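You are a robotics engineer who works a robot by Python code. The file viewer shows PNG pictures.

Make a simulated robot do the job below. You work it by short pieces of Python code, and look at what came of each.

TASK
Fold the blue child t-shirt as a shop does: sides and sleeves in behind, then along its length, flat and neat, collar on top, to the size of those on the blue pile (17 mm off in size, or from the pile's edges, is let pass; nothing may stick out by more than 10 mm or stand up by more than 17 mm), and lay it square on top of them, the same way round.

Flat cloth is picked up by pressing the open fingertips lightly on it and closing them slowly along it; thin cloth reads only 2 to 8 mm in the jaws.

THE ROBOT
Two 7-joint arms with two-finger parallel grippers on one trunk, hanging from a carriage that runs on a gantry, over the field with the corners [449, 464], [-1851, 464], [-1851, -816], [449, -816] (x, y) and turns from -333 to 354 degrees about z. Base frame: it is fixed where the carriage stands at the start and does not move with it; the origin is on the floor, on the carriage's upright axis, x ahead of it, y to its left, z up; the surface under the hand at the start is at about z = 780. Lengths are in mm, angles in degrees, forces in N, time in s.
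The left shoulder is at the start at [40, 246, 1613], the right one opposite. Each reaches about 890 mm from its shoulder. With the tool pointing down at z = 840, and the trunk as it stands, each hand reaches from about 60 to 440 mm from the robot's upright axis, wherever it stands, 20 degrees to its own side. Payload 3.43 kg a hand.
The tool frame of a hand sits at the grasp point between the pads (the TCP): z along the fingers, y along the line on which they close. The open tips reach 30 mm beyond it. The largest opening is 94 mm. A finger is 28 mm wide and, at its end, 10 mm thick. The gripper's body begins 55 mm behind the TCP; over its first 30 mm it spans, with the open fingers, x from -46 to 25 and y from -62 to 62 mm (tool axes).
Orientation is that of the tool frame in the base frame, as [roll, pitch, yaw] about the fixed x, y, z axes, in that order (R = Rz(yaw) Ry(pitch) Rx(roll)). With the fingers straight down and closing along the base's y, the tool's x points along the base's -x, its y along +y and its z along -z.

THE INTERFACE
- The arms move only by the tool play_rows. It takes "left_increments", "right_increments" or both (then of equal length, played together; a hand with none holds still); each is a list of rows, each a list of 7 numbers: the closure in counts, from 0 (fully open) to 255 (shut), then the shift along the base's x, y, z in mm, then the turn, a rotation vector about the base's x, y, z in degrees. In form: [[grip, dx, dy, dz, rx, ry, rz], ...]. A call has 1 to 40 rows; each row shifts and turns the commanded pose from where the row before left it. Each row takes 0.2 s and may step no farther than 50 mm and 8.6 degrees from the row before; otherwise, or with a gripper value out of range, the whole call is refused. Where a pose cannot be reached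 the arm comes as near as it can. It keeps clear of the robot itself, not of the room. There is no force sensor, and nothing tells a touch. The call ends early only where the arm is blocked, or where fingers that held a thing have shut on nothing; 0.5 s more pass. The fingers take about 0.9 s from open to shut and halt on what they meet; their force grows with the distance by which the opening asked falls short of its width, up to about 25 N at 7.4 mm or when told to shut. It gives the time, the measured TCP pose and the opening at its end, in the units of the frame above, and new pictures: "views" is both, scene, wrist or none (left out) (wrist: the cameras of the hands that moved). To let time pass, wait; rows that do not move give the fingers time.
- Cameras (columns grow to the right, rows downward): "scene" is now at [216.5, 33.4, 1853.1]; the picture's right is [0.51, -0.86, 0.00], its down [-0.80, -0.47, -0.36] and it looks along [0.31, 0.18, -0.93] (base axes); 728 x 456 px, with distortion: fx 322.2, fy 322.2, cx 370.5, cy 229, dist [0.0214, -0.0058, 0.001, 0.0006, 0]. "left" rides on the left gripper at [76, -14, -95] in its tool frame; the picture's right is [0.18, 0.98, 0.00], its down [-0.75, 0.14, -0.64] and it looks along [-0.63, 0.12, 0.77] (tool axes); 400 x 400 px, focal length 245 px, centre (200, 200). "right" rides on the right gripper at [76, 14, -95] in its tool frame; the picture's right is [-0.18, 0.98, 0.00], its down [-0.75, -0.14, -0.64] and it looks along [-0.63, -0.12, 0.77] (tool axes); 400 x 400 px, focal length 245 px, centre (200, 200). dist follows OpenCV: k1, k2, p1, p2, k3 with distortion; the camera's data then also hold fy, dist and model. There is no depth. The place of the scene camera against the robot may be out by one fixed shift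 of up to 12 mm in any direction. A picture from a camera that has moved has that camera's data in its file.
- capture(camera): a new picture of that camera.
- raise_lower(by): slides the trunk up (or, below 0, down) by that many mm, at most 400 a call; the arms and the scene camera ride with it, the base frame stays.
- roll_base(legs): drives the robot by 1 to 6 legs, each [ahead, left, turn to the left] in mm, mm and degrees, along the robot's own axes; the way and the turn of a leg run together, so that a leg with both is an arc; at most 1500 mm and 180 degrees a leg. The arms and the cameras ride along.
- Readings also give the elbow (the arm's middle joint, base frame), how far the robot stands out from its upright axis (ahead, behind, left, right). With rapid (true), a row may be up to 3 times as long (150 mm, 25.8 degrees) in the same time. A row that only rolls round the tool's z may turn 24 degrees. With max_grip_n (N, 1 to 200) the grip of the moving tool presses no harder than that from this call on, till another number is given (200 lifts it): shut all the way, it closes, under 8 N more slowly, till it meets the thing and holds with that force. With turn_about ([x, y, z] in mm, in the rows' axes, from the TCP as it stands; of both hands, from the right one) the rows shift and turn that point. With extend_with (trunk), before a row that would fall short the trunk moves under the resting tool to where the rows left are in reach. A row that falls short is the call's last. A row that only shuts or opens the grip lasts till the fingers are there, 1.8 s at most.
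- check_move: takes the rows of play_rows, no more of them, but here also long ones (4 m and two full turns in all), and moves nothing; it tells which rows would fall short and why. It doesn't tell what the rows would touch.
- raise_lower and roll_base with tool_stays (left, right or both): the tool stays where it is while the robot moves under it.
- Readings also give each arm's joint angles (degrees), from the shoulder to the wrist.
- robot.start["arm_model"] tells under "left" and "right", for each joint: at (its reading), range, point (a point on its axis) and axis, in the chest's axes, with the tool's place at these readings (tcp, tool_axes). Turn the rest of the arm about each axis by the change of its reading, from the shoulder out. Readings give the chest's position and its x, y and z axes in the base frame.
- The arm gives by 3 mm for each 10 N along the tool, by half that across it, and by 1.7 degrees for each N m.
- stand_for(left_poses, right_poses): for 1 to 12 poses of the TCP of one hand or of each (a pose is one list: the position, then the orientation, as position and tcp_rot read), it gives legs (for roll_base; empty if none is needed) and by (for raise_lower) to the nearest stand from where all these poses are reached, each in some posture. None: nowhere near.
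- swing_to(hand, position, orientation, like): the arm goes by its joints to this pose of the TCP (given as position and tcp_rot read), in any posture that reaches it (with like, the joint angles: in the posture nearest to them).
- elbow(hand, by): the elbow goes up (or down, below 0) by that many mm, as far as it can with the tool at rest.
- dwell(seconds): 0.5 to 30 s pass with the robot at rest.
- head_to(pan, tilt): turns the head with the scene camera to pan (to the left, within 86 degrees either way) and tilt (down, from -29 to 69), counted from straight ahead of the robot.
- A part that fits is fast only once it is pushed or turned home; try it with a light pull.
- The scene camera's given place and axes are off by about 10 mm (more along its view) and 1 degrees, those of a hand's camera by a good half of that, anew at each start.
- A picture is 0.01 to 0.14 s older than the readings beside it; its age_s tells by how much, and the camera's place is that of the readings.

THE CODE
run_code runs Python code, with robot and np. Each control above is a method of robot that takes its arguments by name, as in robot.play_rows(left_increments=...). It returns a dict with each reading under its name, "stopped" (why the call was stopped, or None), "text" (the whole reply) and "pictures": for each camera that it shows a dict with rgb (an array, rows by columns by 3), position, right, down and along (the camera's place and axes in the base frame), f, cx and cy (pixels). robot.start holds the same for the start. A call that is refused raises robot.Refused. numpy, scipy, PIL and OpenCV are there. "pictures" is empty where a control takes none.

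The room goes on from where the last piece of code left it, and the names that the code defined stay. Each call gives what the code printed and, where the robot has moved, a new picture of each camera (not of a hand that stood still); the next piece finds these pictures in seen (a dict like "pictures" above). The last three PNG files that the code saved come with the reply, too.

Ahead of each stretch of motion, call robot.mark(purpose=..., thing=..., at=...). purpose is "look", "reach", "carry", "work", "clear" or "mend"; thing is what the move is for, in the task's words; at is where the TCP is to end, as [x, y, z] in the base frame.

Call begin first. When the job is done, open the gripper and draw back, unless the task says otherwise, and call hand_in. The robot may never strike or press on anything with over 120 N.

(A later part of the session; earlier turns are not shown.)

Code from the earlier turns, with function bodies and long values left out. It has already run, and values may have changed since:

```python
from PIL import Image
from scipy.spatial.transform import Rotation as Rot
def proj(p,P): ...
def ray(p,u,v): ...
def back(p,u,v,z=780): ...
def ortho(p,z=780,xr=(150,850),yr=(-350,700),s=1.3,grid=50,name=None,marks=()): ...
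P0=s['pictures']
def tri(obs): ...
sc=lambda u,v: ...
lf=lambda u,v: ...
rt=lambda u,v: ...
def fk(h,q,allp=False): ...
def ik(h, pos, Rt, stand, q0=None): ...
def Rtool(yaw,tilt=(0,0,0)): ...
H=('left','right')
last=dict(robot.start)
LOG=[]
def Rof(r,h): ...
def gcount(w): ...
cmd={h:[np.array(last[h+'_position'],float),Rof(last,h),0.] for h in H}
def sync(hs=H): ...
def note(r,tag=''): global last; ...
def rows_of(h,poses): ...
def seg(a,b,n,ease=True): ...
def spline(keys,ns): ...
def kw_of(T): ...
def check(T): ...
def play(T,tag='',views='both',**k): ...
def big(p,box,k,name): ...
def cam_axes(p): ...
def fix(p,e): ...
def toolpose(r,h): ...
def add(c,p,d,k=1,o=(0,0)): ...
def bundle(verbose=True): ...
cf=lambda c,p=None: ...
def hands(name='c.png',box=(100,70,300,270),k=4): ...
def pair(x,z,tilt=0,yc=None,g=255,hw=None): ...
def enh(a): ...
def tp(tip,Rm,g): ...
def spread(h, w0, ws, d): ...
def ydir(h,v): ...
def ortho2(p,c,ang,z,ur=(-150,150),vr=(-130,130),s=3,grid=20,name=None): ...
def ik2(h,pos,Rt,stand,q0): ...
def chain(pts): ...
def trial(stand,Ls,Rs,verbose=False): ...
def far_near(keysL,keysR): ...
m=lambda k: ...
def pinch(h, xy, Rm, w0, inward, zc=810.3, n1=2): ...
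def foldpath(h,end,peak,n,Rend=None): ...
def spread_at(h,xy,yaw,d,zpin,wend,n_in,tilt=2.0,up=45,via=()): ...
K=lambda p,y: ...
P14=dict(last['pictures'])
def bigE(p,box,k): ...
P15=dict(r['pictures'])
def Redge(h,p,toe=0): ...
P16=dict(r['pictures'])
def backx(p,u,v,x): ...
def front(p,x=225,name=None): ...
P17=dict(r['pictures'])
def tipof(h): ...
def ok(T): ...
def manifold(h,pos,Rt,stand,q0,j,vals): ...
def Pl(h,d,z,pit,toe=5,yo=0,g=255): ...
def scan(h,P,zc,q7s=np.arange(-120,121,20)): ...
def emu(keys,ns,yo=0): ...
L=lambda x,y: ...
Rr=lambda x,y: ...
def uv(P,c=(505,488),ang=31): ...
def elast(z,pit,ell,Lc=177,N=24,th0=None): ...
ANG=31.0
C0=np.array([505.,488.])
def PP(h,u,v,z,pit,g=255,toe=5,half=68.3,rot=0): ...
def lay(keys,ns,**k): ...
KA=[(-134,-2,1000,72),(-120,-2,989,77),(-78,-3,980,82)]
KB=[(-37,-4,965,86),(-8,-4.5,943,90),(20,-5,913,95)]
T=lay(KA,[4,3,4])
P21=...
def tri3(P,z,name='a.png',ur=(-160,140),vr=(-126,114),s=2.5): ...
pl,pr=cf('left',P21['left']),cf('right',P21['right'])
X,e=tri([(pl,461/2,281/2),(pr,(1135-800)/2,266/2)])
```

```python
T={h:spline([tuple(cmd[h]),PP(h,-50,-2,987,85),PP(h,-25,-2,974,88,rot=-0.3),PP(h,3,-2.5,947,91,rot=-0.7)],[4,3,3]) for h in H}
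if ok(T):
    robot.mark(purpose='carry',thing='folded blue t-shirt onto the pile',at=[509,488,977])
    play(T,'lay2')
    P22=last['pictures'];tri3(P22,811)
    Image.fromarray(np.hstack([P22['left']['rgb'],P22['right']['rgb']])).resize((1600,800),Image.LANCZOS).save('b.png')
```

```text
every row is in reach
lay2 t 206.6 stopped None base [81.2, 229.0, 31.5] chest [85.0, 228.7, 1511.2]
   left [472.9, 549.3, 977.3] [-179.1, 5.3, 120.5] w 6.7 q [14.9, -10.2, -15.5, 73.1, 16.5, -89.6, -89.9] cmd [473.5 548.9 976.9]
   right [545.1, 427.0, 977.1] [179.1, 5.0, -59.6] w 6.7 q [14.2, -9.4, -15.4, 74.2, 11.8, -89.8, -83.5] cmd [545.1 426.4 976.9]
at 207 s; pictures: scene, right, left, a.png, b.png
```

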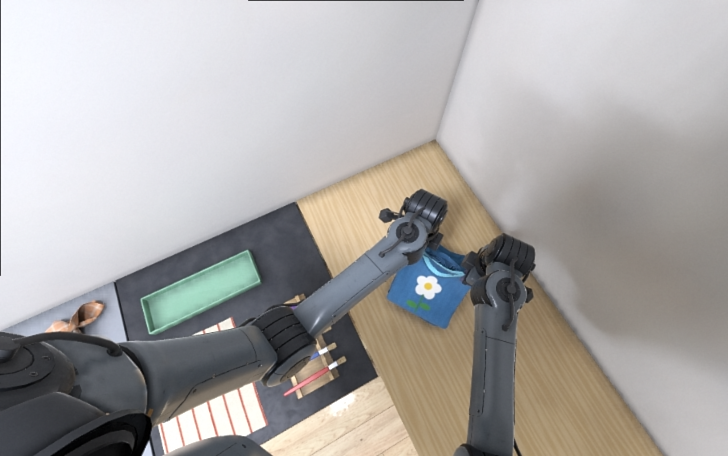

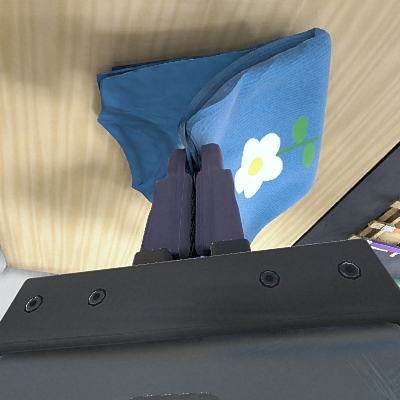

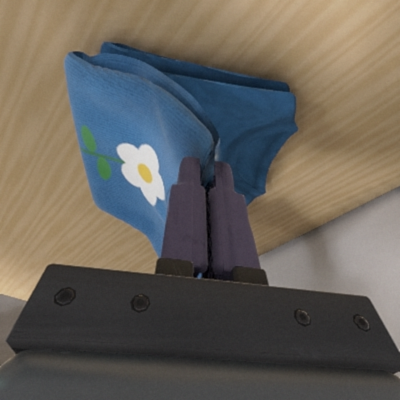

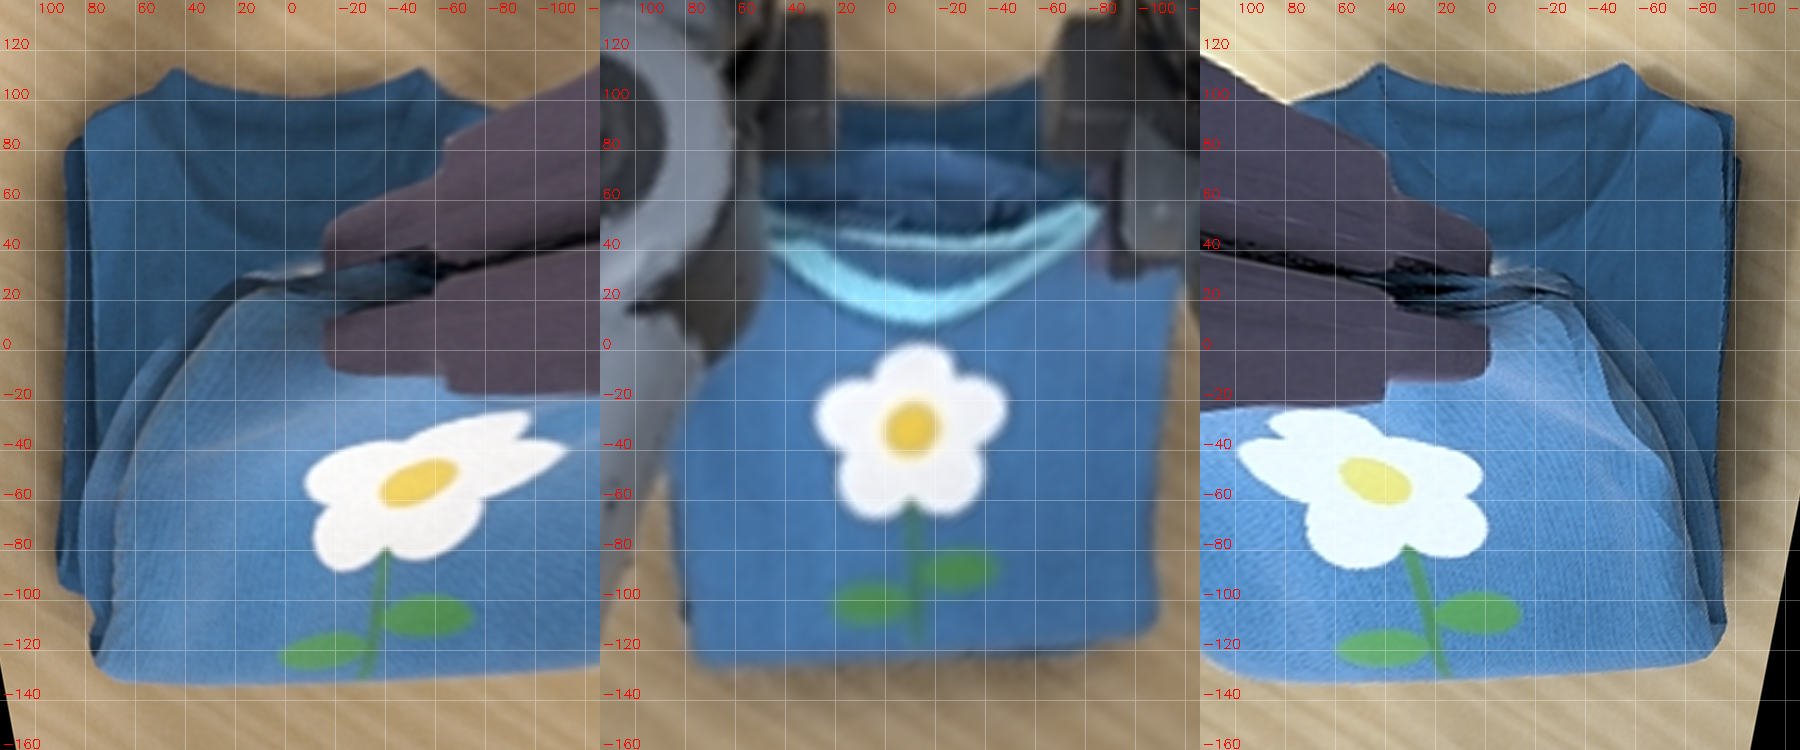

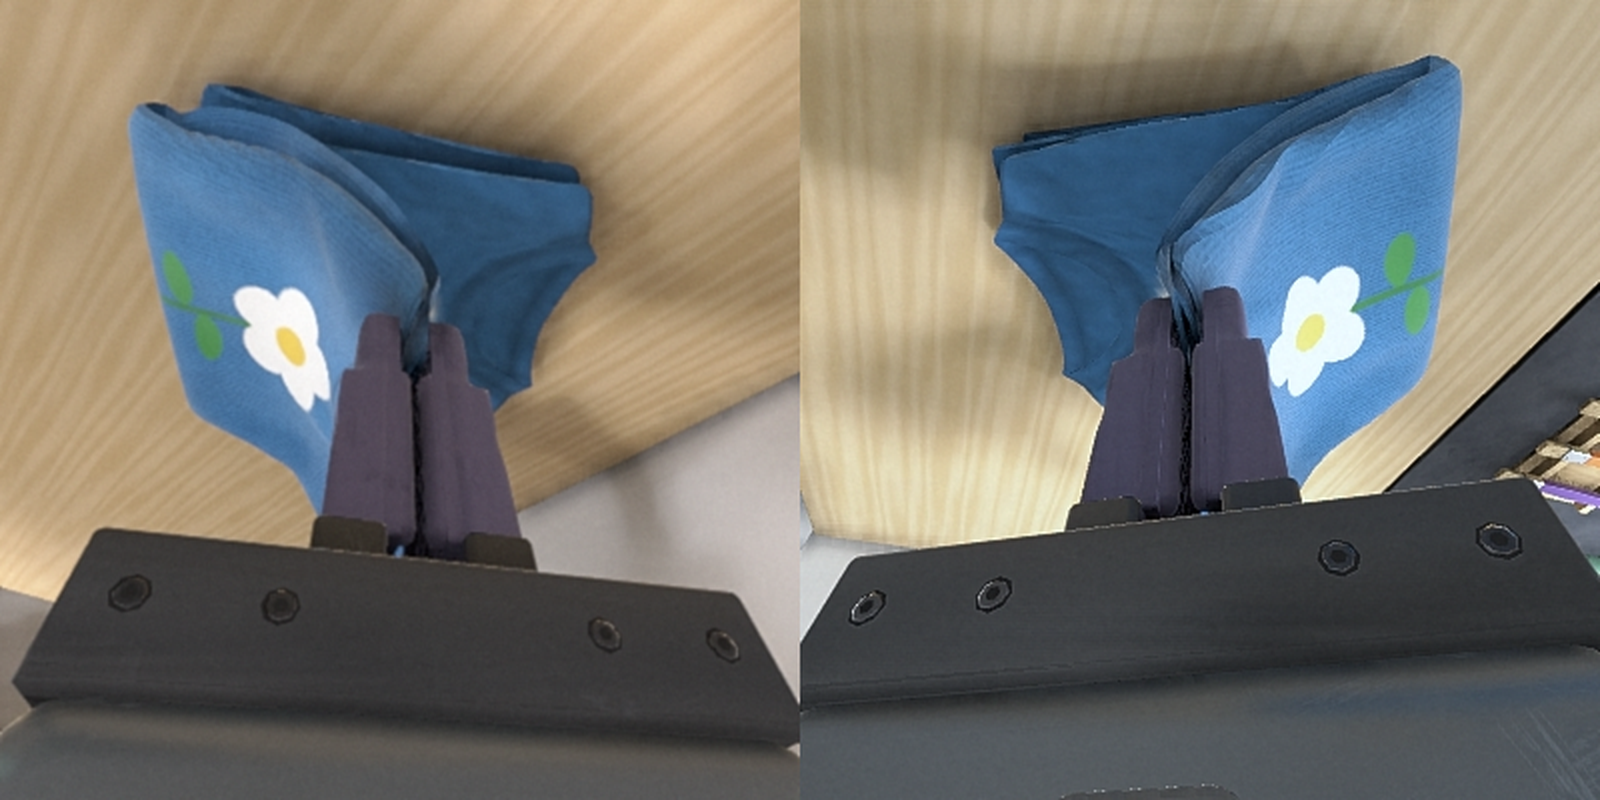

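```python
pl,pr=cf('left',P22['left']),cf('right',P22['right'])
for n,a,b in [('flower',(290,347),(1310,332)),('leaf L',(177,273),(1417,311)),('leaf R',(208,338),(1400,259)),('stem top',(246,323),(1354,310))]:
    X,e=tri([(pl,a[0]/2,a[1]/2),(pr,(b[0]-800)/2,b[1]/2)]);print(n,uv(X),np.round(e,1))
def path(keys,ns,fw=0):
    return {h:spline([tuple(cmd[h])]+[PP(h,u,v,z,p,rot=r) for u,v,z,p,r in keys],ns) for h in H}
K3=[(21,-3.5,942,92,-3.0),(36,-4.5,917,96,-3.0)]
print(ok(path(K3,[3,3])))
for fw in (170,190,210):
    K4=K3+[(36-fw,-4.5,917,96,-3),(50-fw,-5.5,891,102,-3),(63-fw,-6,866,110,-2.5),(72-fw,-6.5,846,117,-2.5),(77-fw,-6.5,833,122,-2.5),(110-fw,-6.5,880,122,-2.5)]
    print(fw);ok(path(K4,[3,3,10,3,3,3,3,4]))
```

```text
flower [-43.3  -3.4 869.5] [0.9 0.9]
leaf L [-104.5   13.4  846.4] [0.6 0.6]
leaf R [-91.4 -22.8 849.9] [0.8 0.8]
stem top [-68.2  -2.6 857. ] [0.9 0.9]
every row is in reach
True
170
every row is in reach
190
every row is in reach
210
every row is in reach
at 207 s; pictures: scene
```

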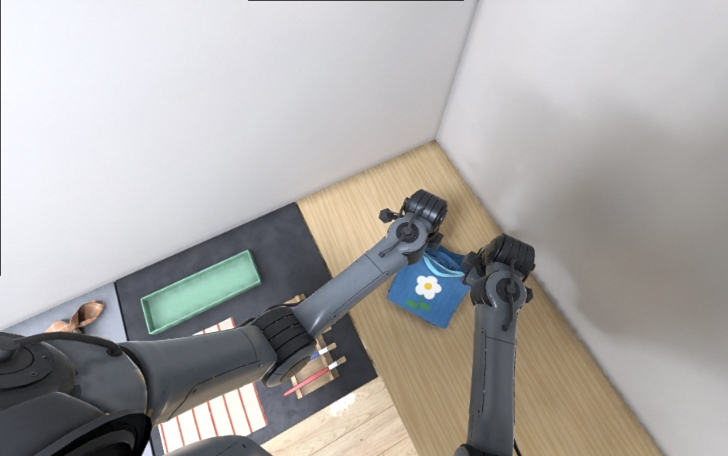

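```python
K3=[(16,-3.5,942,92,-3.0),(35,-4.5,917,96,-3.0)]
T=path(K3,[3,3])
if ok(T):
    robot.mark(purpose='carry',thing='folded blue t-shirt onto the pile',at=[540,504,947])
    r=play(T,'lay3');P23a=r['pictures']
    if not r['stopped']:
        r=robot.roll_base(legs=[[190,0,0]],tool_stays='both');note(r,'follow');print(r['stopped'])
        P23={c:robot.capture(camera=c)['pictures'][c] for c in ('left','scene','right')}
        tri3(P23,830)
        Image.fromarray(np.hstack([P23['left']['rgb'],P23['right']['rgb']])).resize((1600,800),Image.LANCZOS).save('b.png')
        for h in H: print(h,uv(tipof(h)),last[h+'_elbow'])
```

```text
every row is in reach
lay3 t 208.9 stopped None base [81.2, 229.0, 31.5] chest [84.9, 228.6, 1511.2]
   left [506.3, 566.0, 946.3] [-174.0, 5.1, 118.5] w 6.7 q [27.4, -13.2, -9.0, 49.9, 11.9, -84.0, -90.7] cmd [506.8 566.2 946.7]
   right [572.6, 441.1, 946.8] [174.0, 4.8, -62.5] w 6.7 q [24.2, -12.2, -9.1, 55.0, 10.2, -85.3, -82.7] cmd [573.4 441.  946.7]
follow t 210.1 stopped None base [98.4, 236.3, 31.9] chest [98.6, 237.1, 1511.2]
   left [505.3, 566.3, 946.2] [-174.0, 5.0, 118.5] w 6.7 q [23.4, -12.5, -10.7, 55.8, 12.5, -86.0, -90.6] cmd [506.8 566.2 946.7]
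   right [572.6, 441.2, 946.4] [174.1, 4.8, -62.4] w 6.7 q [20.7, -11.7, -10.5, 60.0, 10.5, -86.8, -82.5] cmd [573.4 441.  946.7]
None
left [ 37.3  64.5 916.5] [181.0, 484.0, 1221.0]
right [ 30.9 -72.3 916.7] [347.1, 188.0, 1213.0]
at 210 s; pictures: scene, right, left, a.png, b.png
```

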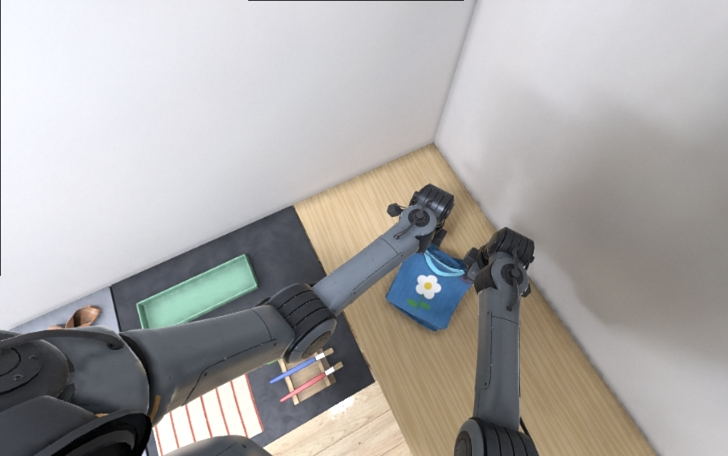

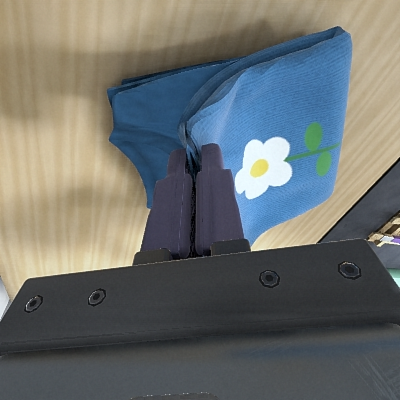

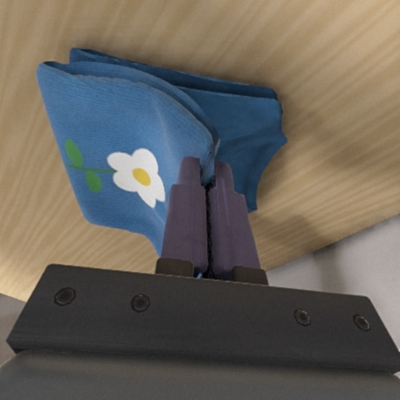

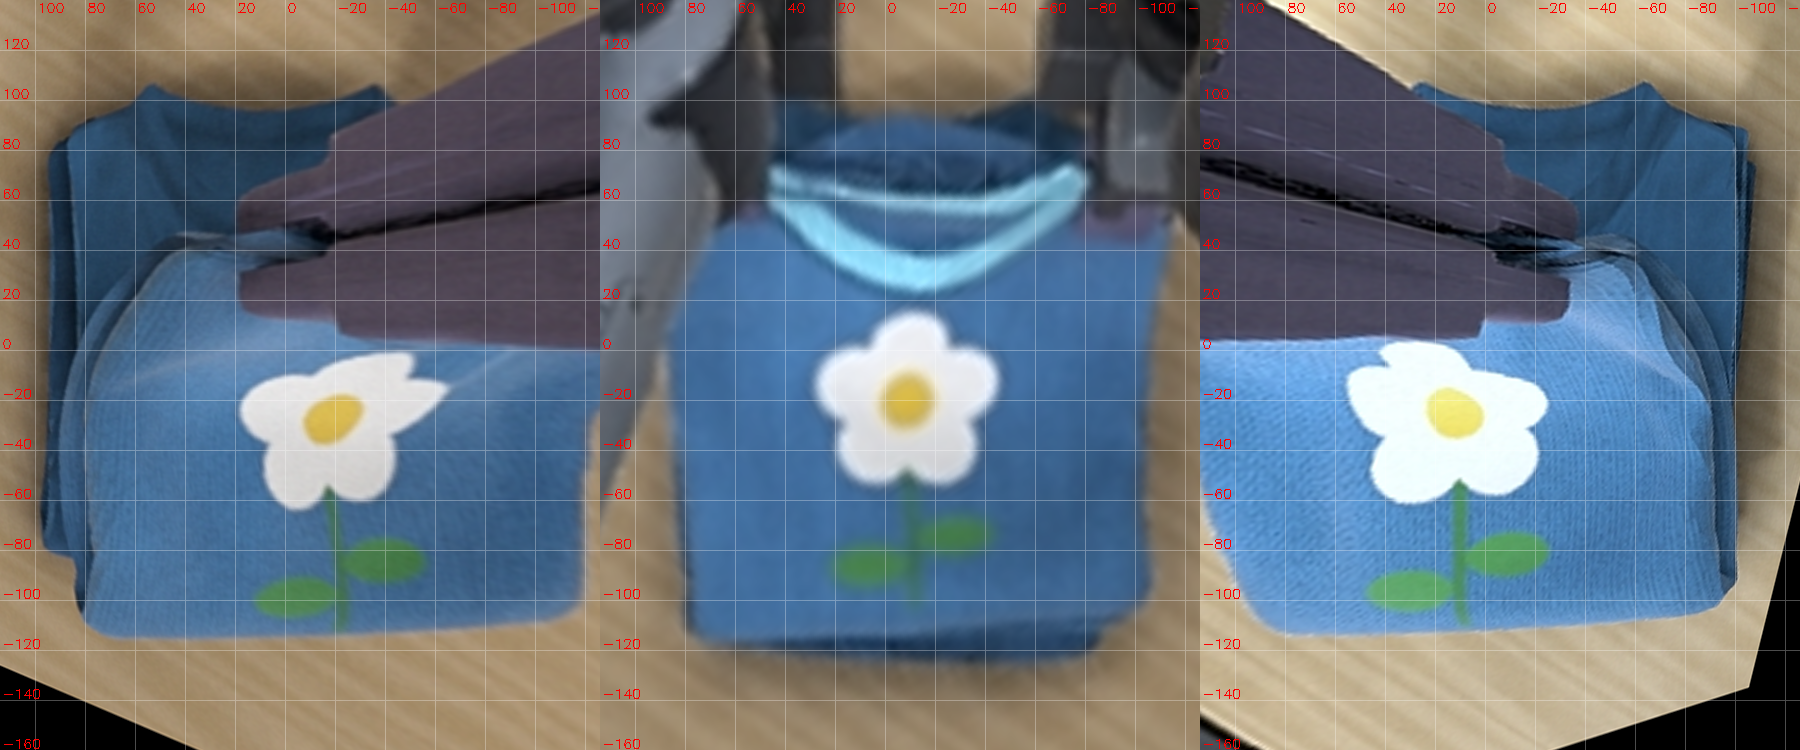

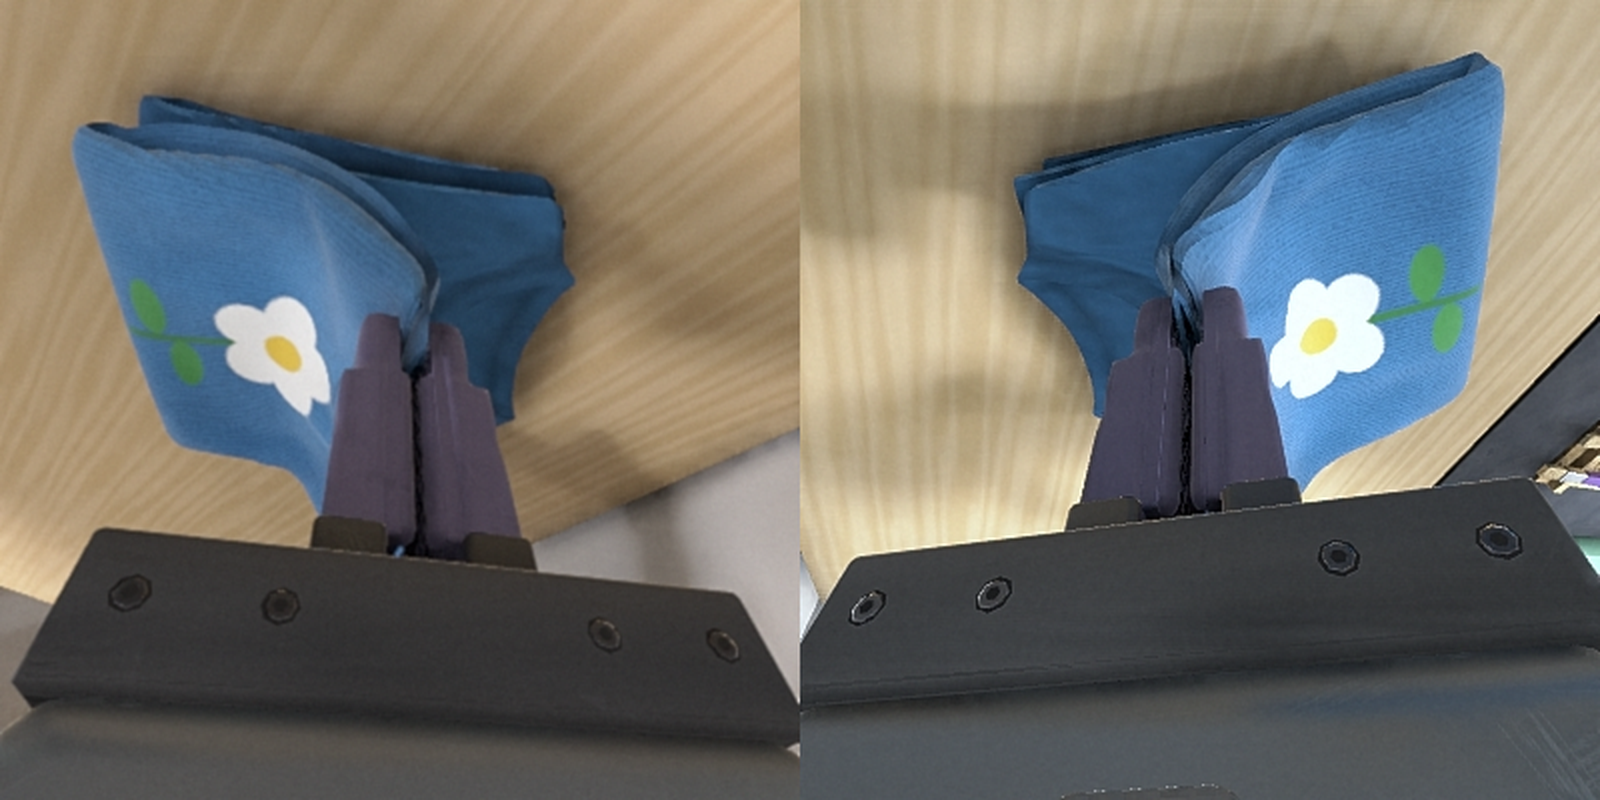

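```python
print(last['text'])
```

```text
time: 210.1
left_position: [505.3, 566.3, 946.2]
left_tcp_rot: [-174.0, 5.0, 118.5]
left_width: 6.7
left_joint angles: [23.4, -12.5, -10.7, 55.8, 12.5, -86.0, -90.6]
left_elbow: [181.0, 484.0, 1221.0]
right_position: [572.6, 441.2, 946.4]
right_tcp_rot: [174.1, 4.8, -62.4]
right_width: 6.7
right_joint angles: [20.7, -11.7, -10.5, 60.0, 10.5, -86.8, -82.5]
right_elbow: [347.1, 188.0, 1213.0]
trunk travel left (down, up): [-664.0, 117.0]
robot x, y, heading: [98.4, 236.3, 31.9]
stands out: [580.0, 90.0, 320.0, 310.0]
chest position: [98.6, 237.1, 1511.2]
chest axes: [[0.8521, 0.5233, -0.0002], [-0.5233, 0.8521, 0.0], [0.0002, 0.0001, 1.0]]
head pan, tilt: [30.6, 68.8]
cut short: leg 1
at 210 s; pictures: none, as the robot has not moved
```

```python
sync()
def pose6(P): return list(np.round(P[0],1))+list(np.round(Rot.from_matrix(P[1]).as_euler('xyz',degrees=True),1))
for pit in (100,110,122):
    kw={h+'_poses':[[float(x) for x in pose6(PP(h,77,-6.5,835,pit,rot=-2.5))]] for h in H}
    r=robot.stand_for(**kw);print(pit,r['text'])
for p in ([900,300,900],[950,500,900],[600,900,900],[300,1000,900]):
    r=robot.stand_for(left_poses=[p+[180,0,180]]);print(p,r['text'])
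print(robot.start['text'])
```

```text
100 legs: [[75.0, 0.0, 0.0]]
by: -300.0
110 legs: [[150.0, 0.0, 0.0]]
by: -200.0
122 legs: [[150.0, 0.0, 0.0]]
by: -300.0
[900, 300, 900] legs: [[216.1, -318.2, 0.0]]
by: -300.0
[950, 500, 900] legs: [[300.0, -150.0, 0.0], [0.0, 0.0, -15.0]]
by: -300.0
[600, 900, 900] legs: [[225.0, 0.0, 0.0]]
by: -200.0
[300, 1000, 900] legs: [[75.0, 75.0, 0.0]]
by: -200.0
time: 0.0
left_position: [459.6, 253.6, 1114.7]
left_tcp_rot: [-180.0, 0.0, 180.0]
left_width: 94.1
left_joint angles: [4.6, 0.6, -0.2, 94.6, 3.8, -99.2, -3.6]
left_elbow: [98.0, 250.0, 1278.0]
right_position: [484.1, -173.0, 1099.9]
right_tcp_rot: [180.0, 0.0, 180.0]
right_width: 94.1
right_joint angles: [9.5, -1.5, -9.6, 86.2, 1.5, -95.8, 8.2]
right_elbow: [126.0, -232.0, 1284.0]
trunk travel left (down, up): [-766.0, 15.0]
robot x, y, heading: [-1.6, -3.0, -0.1]
stands out: [530.0, 90.0, 320.0, 300.0]
chest position: [-0.0, -0.0, 1613.2]
chest axes: [[1.0, 0.0, 0.0], [0.0, 1.0, 0.0], [0.0, 0.0, 1.0]]
head pan, tilt: [30.6, 68.8]
at 210 s; pictures: scene
```

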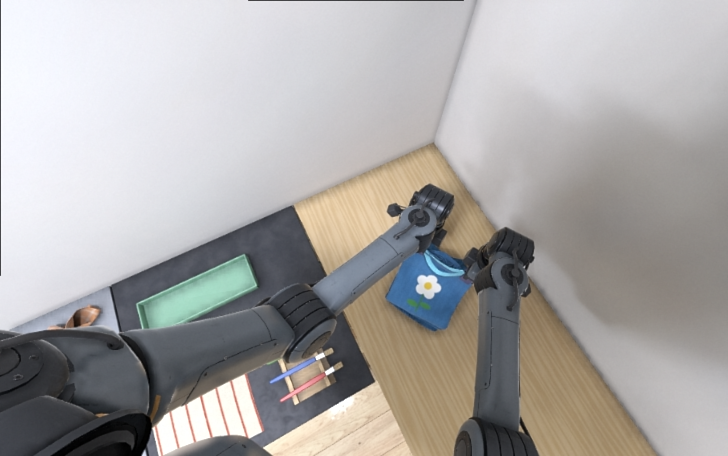

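```python
robot.mark(purpose='carry',thing='folded blue t-shirt onto the pile',at=[540,504,947])
r=robot.roll_base(legs=[[170,0,0]],tool_stays='both');note(r,'follow2');print(r['text'][-300:])
for h in H: print(h,uv(tipof(h)),last[h+'_elbow'])
```

```text
follow2 t 210.7 stopped None base [100.7, 235.8, 31.8] chest [99.6, 237.7, 1511.2]
   left [505.1, 566.5, 946.3] [-174.1, 5.0, 118.5] w 6.7 q [23.1, -12.4, -10.8, 56.3, 12.6, -86.2, -90.6] cmd [505.3 566.3 946.2]
   right [572.7, 441.6, 946.7] [174.1, 4.8, -62.4] w 6.7 q [20.4, -11.6, -10.6, 60.4, 10.6, -86.9, -82.4] cmd [572.6 441.2 946.4]

trunk travel left (down, up): [-664.0, 117.0]
robot x, y, heading: [100.7, 235.8, 31.8]
stands out: [580.0, 90.0, 320.0, 310.0]
chest position: [99.6, 237.7, 1511.2]
chest axes: [[0.8521, 0.5233, 0.0002], [-0.5233, 0.8521, 0.0], [-0.0001, -0.0001, 1.0]]
head pan, tilt: [30.6, 68.8]
cut short: leg 1
left [ 37.3  64.8 916.6] [180.0, 484.0, 1220.0]
right [ 31.2 -72.  917. ] [347.0, 187.0, 1212.0]
at 211 s; pictures: scene
```

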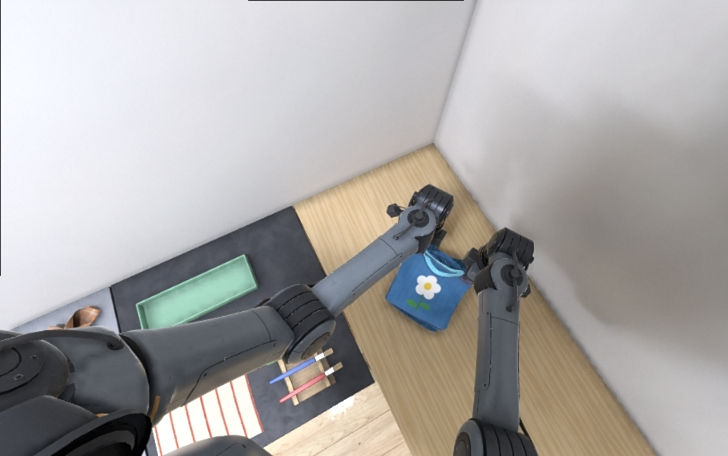

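```python
sync()
eu=np.array([np.cos(np.radians(31.6)),np.sin(np.radians(31.6)),0])
def rel(d,n): return {h:seg(tuple(cmd[h]),(cmd[h][0]+d,cmd[h][1],255),n,ease=False) for h in H}
for n in (4,17,40): ok(rel(-170*eu,n))
print('up');ok(rel(np.array([0,0,150.]),20))
st=(99.6,237.7,31.55,1511.2)
for h in H:
    print(h)
    for q,e,pts in manifold(h,np.array(last[h+'_position']),Rof(last,h),st,last[h+'_joint angles'],6,np.arange(last[h+'_joint angles'][6],60,15)):
        print(q.round(0),round(e,1),[uv(p).round(0).tolist() for p in pts])
```

```text
every row is in reach
every row is in reach
every row is in reach
up
every row is in reach
left
[ 23. -12. -11.  56.  13. -86. -91.] 0.0 [[-281.0, 164.0, 1220.0], [-16.0, 87.0, 1148.0], [61.0, 83.0, 1135.0]]
[ 23. -11. -10.  57.  -4. -86. -76.] 0.0 [[-280.0, 175.0, 1218.0], [-13.0, 107.0, 1145.0], [61.0, 83.0, 1135.0]]
[ 24.  -9.  -9.  55. -21. -86. -61.] 0.0 [[-272.0, 185.0, 1220.0], [-4.0, 125.0, 1144.0], [61.0, 83.0, 1135.0]]
[ 27.  -7.  -9.  52. -36. -83. -46.] 0.0 [[-258.0, 196.0, 1226.0], [9.0, 141.0, 1144.0], [61.0, 83.0, 1135.0]]
[ 31.  -5. -13.  46. -50. -79. -31.] 0.0 [[-238.0, 208.0, 1239.0], [26.0, 152.0, 1148.0], [61.0, 83.0, 1135.0]]
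[ 37.  -2. -22.  40. -61. -69. -16.] 0.0 [[-211.0, 221.0, 1259.0], [47.0, 156.0, 1158.0], [61.0, 83.0, 1135.0]]
[ 45.   1. -41.  33. -68. -51.  -1.] 0.0 [[-182.0, 228.0, 1288.0], [68.0, 148.0, 1178.0], [61.0, 83.0, 1135.0]]
[ 53.   2. -68.  32. -70. -27.  14.] 0.0 [[-159.0, 226.0, 1318.0], [78.0, 122.0, 1200.0], [61.0, 83.0, 1135.0]]
[ 61.   2. -95.  36. -66.  -5.  29.] 0.0 [[-143.0, 225.0, 1344.0], [73.0, 95.0, 1211.0], [61.0, 83.0, 1135.0]]
[  68.    1. -117.   43.  -56.   11.   44.] 0.0 [[-130.0, 224.0, 1370.0], [58.0, 79.0, 1213.0], [61.0, 83.0, 1135.0]]
[  74.   -1. -135.   49.  -44.   21.   59.] 0.0 [[-119.0, 216.0, 1398.0], [44.0, 76.0, 1210.0], [61.0, 83.0, 1135.0]]
right
[ 21. -12. -11.  60.  11. -87. -82.] 0.0 [[-290.0, -176.0, 1212.0], [-24.0, -98.0, 1146.0], [53.0, -92.0, 1135.0]]
[ 21. -10.  -9.  61.  -6. -87. -67.] 0.0 [[-288.0, -186.0, 1211.0], [-20.0, -118.0, 1144.0], [53.0, -92.0, 1135.0]]
[ 22.  -8.  -8.  59. -23. -86. -52.] 0.0 [[-280.0, -196.0, 1213.0], [-11.0, -136.0, 1143.0], [53.0, -92.0, 1135.0]]
[ 25.  -7.  -8.  55. -39. -84. -37.] 0.0 [[-266.0, -207.0, 1219.0], [3.0, -151.0, 1143.0], [53.0, -92.0, 1135.0]]
[ 29.  -4. -12.  50. -53. -79. -22.] 0.0 [[-245.0, -219.0, 1230.0], [21.0, -162.0, 1146.0], [53.0, -92.0, 1135.0]]
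[ 34.  -1. -21.  44. -63. -70.  -7.] 0.0 [[-219.0, -234.0, 1248.0], [42.0, -166.0, 1156.0], [53.0, -92.0, 1135.0]]
[ 42.   3. -39.  40. -70. -54.   8.] 0.0 [[-190.0, -246.0, 1274.0], [62.0, -158.0, 1175.0], [53.0, -92.0, 1135.0]]
[ 51.   5. -65.  39. -71. -31.  23.] 0.0 [[-163.0, -253.0, 1306.0], [72.0, -135.0, 1197.0], [53.0, -92.0, 1135.0]]
[ 60.   6. -92.  43. -66.  -9.  38.] 0.0 [[-141.0, -254.0, 1339.0], [67.0, -108.0, 1210.0], [53.0, -92.0, 1135.0]]
[  68.    5. -115.   49.  -56.    8.   53.] 0.0 [[-123.0, -249.0, 1372.0], [52.0, -92.0, 1213.0], [53.0, -92.0, 1135.0]]
at 215 s; pictures: scene
```

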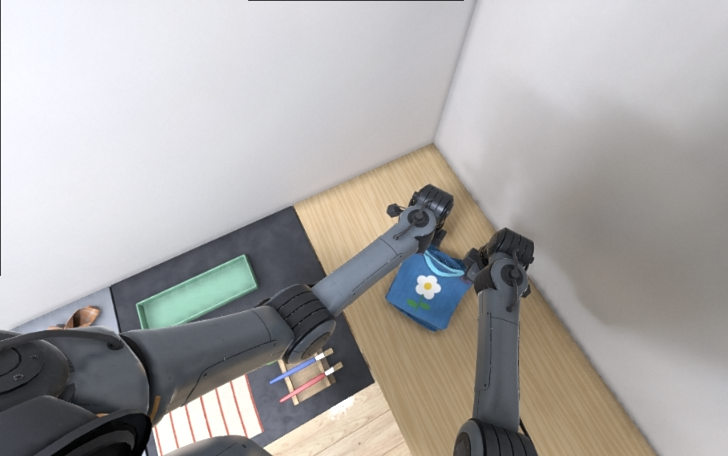

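```python
def okq(T):
    t=robot.check_move(**kw_of(T))['text'];return t.strip().startswith('every row'),t
for X in (120,160,200,240):
    for pe in (100,106,112,118):
        K4=[(34.2,-3.6,917+X,96,-2.6),(50,-5.5,891+X,96+(pe-96)*.25,-3),(63,-6,866+X,96+(pe-96)*.55,-2.5),(72,-6.5,846+X,96+(pe-96)*.8,-2.5),(77,-6.5,835+X,pe,-2.5),(92,-6.5,885+X,pe-5,-2.5)]
        o,t=okq(path(K4,[8,2,2,2,2,3]));print(X,pe,o,'' if o else t[:130].replace('\n',' '))
```

```text
120 100 True 
120 106 True 
120 112 False left hand would fall short: row 15, 16 (row 15: the arm is stretched; short by 3.0 mm and 0.0 degrees; another posture of the arm 
120 118 False left hand would fall short: row 14, 15, 16 (row 14: the arm is stretched; short by 7.0 mm and 2.0 degrees; the last pose is in rea
160 100 True 
160 106 True 
160 112 True 
160 118 False left hand would fall short: row 15, 16 (row 15: the arm is stretched; short by 3.0 mm and 1.0 degrees; another posture of the arm 
200 100 True 
200 106 True 
200 112 False left hand would fall short: row 15, 16, 17, 18 (row 15: joint 3 at its end (1 is at the shoulder); short by 8.0 mm and 1.0 degrees
200 118 False left hand would fall short: row 14, 15, 16, 17, 18, 19 (row 14: joint 3 at its end (1 is at the shoulder); short by 13.0 mm and 3.
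240 100 True 
240 106 True 
240 112 False left hand would fall short: row 16, 17 (row 16: joint 3 at its end (1 is at the shoulder); short by 6.0 mm and 2.0 degrees; anothe
240 118 False left hand would fall short: row 14, 15, 16, 17, 18, 19 (row 14: joint 3 at its end (1 is at the shoulder); short by 7.0 mm and 2.0
at 217 s; pictures: scene
```

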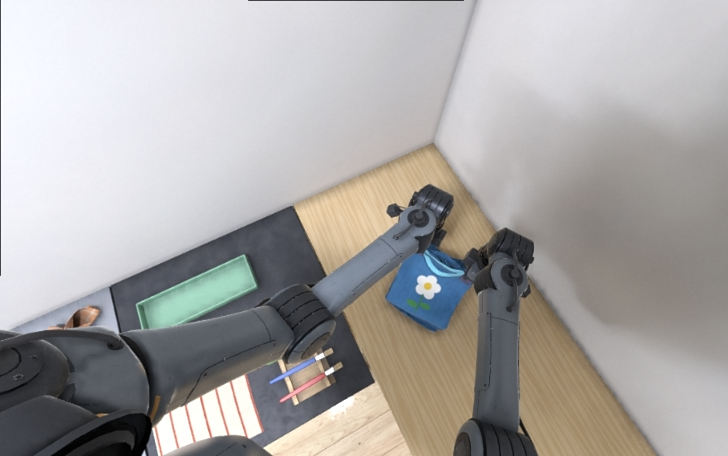

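```python
robot.mark(purpose='carry',thing='folded blue t-shirt onto the pile',at=[540,504,947])
r=robot.raise_lower(by=-150,tool_stays='both');note(r,'lower');print(r['text'][-300:])
for h in H: print(h,uv(tipof(h)),last[h+'_elbow'])
P24={c:robot.capture(camera=c)['pictures'][c] for c in ('left','scene','right')}
tri3(P24,830)
```

```text
lower t 219.7 stopped None base [100.7, 235.7, 31.8] chest [99.5, 237.6, 1361.6]
   left [504.9, 566.5, 946.8] [-174.1, 5.0, 118.5] w 6.7 q [23.2, -9.1, -17.8, 81.2, 15.3, -110.8, -88.0] cmd [505.1 566.5 946.3]
   right [572.7, 440.9, 947.4] [174.1, 4.8, -62.5] w 6.7 q [20.9, -9.0, -16.2, 84.4, 12.0, -111.1, -79.2] cmd [572.7 441.6 946.7]
lbow: [355.0, 178.1, 1061.0]
trunk travel left (down, up): [-514.0, 267.0]
robot x, y, heading: [100.7, 235.7, 31.8]
stands out: [580.0, 90.0, 310.0, 310.0]
chest position: [99.5, 237.6, 1361.6]
chest axes: [[0.8521, 0.5233, 0.0], [-0.5233, 0.8521, 0.0], [0.0, 0.0, 1.0]]
head pan, tilt: [30.6, 68.8]
left [ 37.2  64.9 917.1] [173.0, 497.0, 1067.1]
right [ 30.8 -72.6 917.7] [355.0, 178.1, 1061.0]
at 220 s; pictures: scene, a.png
```

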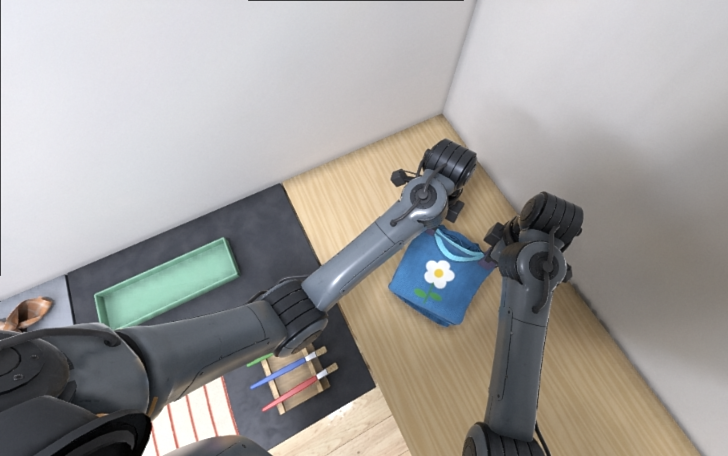

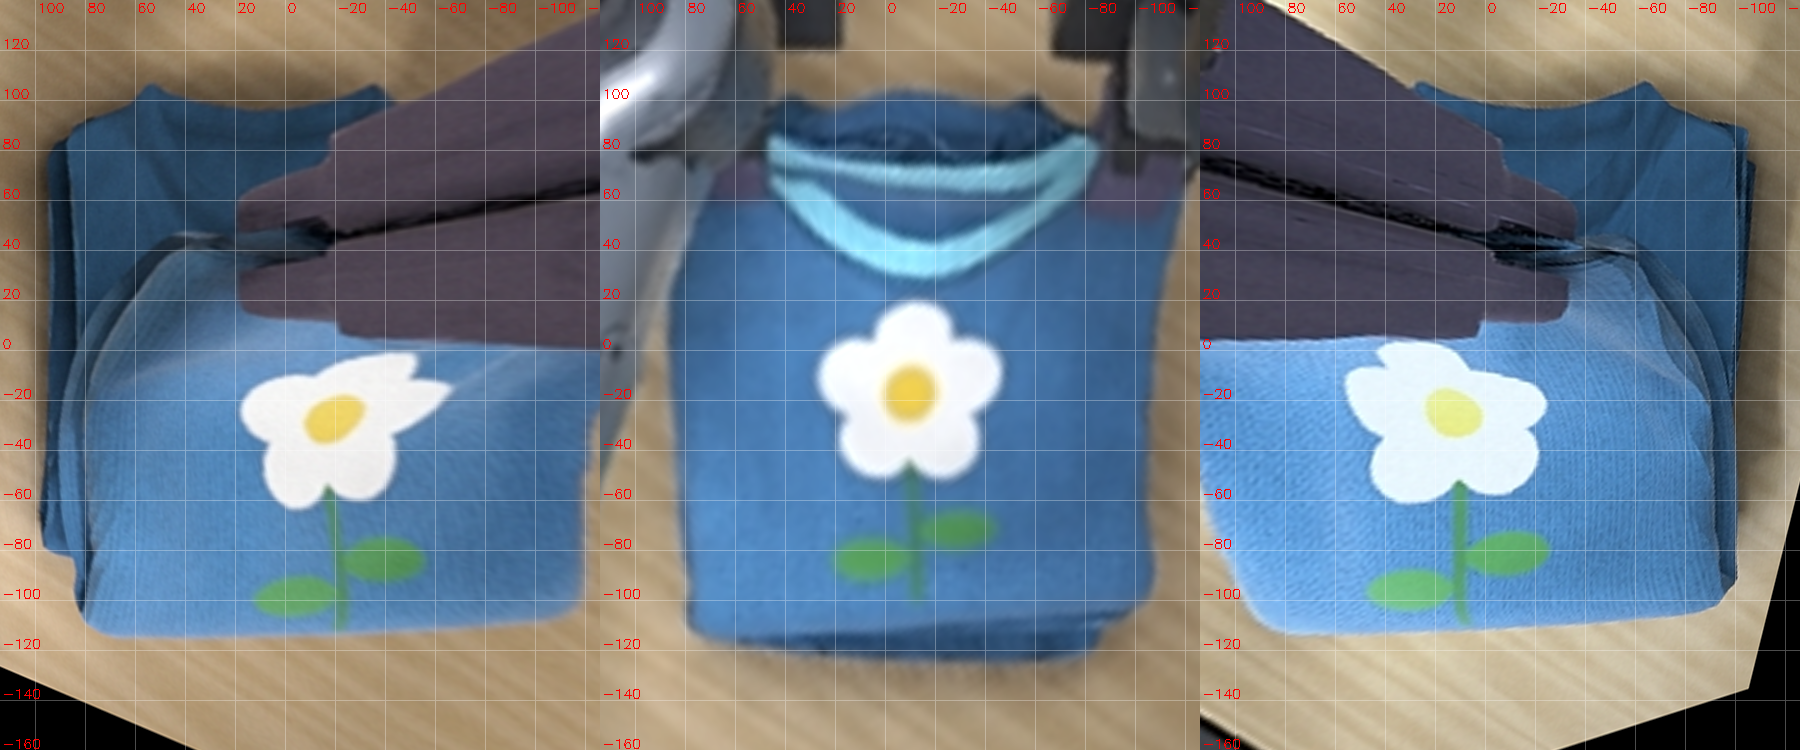

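```python
print([ (i,l['tag'],l['cam'],l['t']) for i,l in enumerate(LOG)][:14])
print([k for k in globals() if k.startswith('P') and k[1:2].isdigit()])
print(type(P0), list(P0.keys()) if isinstance(P0,dict) else None)
p0=cf('scene',P0['scene'])
ortho(p0,784,xr=(230,800),yr=(-260,640),s=1.8,name='a.png');
```

```text
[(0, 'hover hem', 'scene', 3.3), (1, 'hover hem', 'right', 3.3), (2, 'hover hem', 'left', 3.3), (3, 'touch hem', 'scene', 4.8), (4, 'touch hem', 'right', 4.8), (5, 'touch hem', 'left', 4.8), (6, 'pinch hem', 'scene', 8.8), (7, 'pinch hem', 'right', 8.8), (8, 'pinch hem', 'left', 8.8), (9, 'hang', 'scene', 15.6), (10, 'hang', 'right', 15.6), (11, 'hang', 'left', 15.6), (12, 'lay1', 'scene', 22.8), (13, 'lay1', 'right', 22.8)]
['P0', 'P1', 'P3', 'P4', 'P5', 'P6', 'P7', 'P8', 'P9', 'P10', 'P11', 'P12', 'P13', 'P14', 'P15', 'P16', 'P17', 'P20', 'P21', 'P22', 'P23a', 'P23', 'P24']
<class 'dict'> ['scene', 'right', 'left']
at 220 s; pictures: a.png
```

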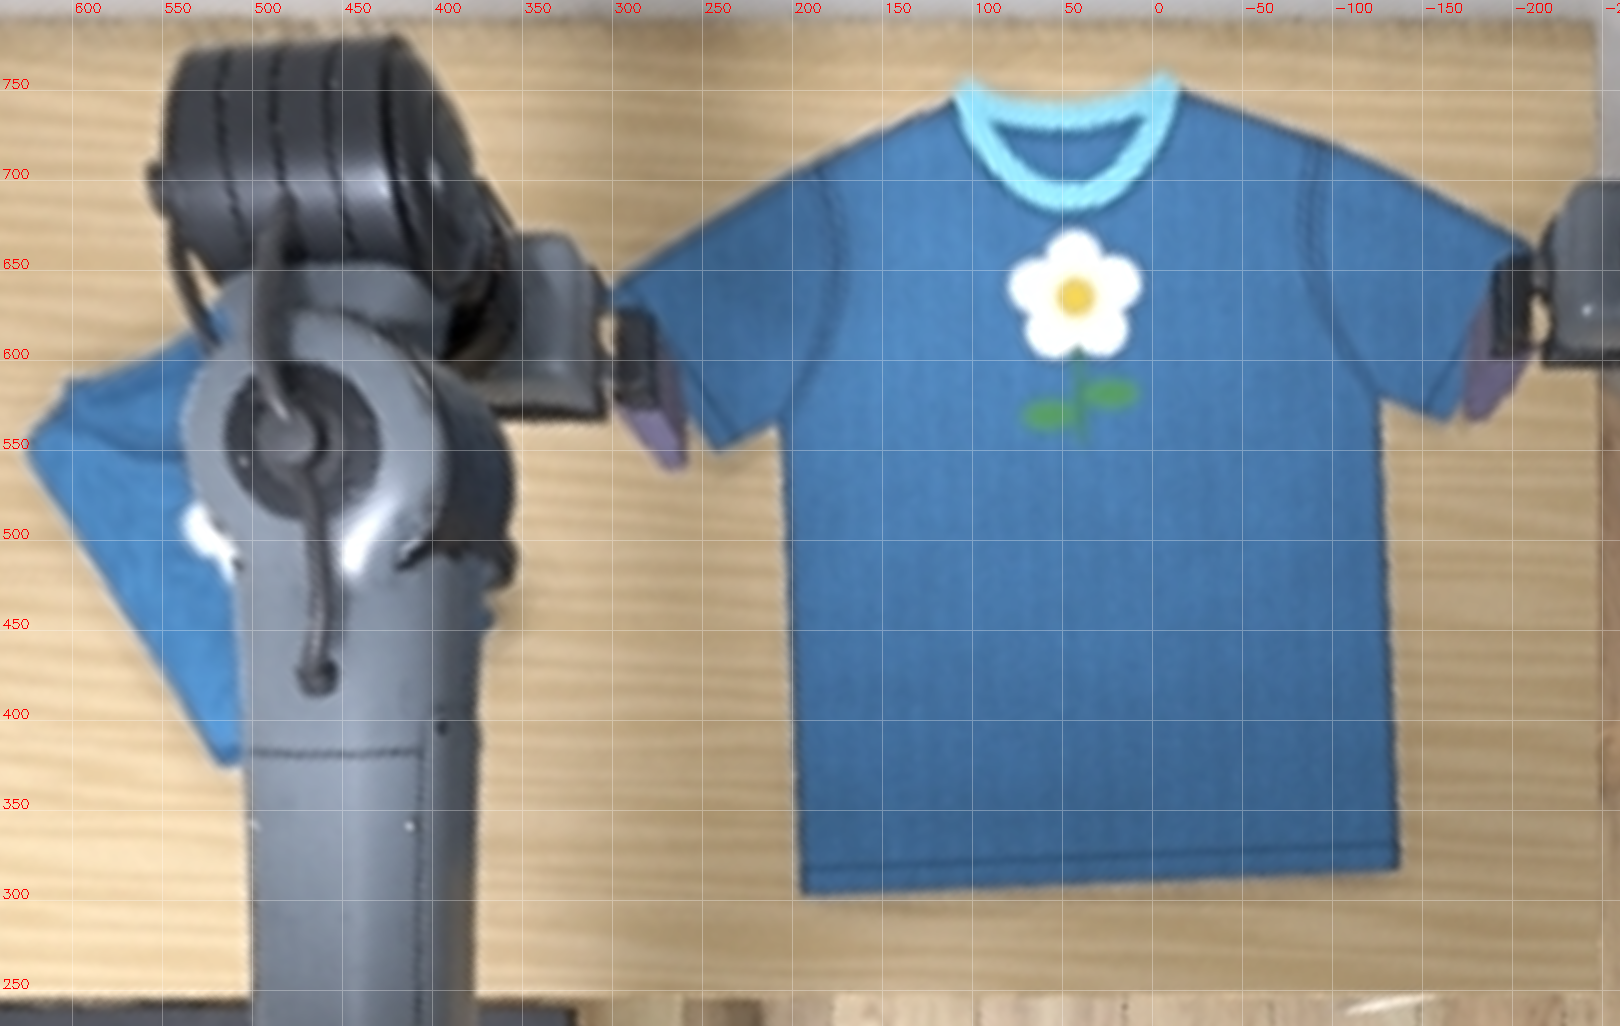

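```python
print([(i,l['tag'],l['cam'],l['t']) for i,l in enumerate(LOG) if 160<l['t']<190])
ims=[]
for P in (P14,P15,P16,P17):
    if 'scene' in P: ims.append(ortho(cf('scene',P['scene']),795,xr=(190,500),yr=(-100,150),s=1.8,grid=20))
Image.fromarray(np.hstack(ims)).save('a.png')
Image.fromarray(np.hstack([np.array(Image.fromarray(P24[h]['rgb']).crop(b).resize((900,780),Image.LANCZOS)) for h,b in (('left',(20,20,320,280)),('right',(80,5,380,265)))])).save('b.png')
```

```text
[(112, 'roll back', 'scene', 162.3), (113, 'pre edge', 'scene', 165.9), (114, 'pre edge', 'right', 165.9), (115, 'pre edge', 'left', 165.9), (116, 'around edge', 'scene', 171.9), (117, 'around edge', 'right', 171.9), (118, 'around edge', 'left', 171.9), (119, 'clamp', 'scene', 184.0), (120, 'clamp', 'right', 184.0), (121, 'clamp', 'left', 184.0), (122, 'lift packet', 'scene', 187.5), (123, 'lift packet', 'right', 187.5), (124, 'lift packet', 'left', 187.5)]
at 220 s; pictures: a.png, b.png
```

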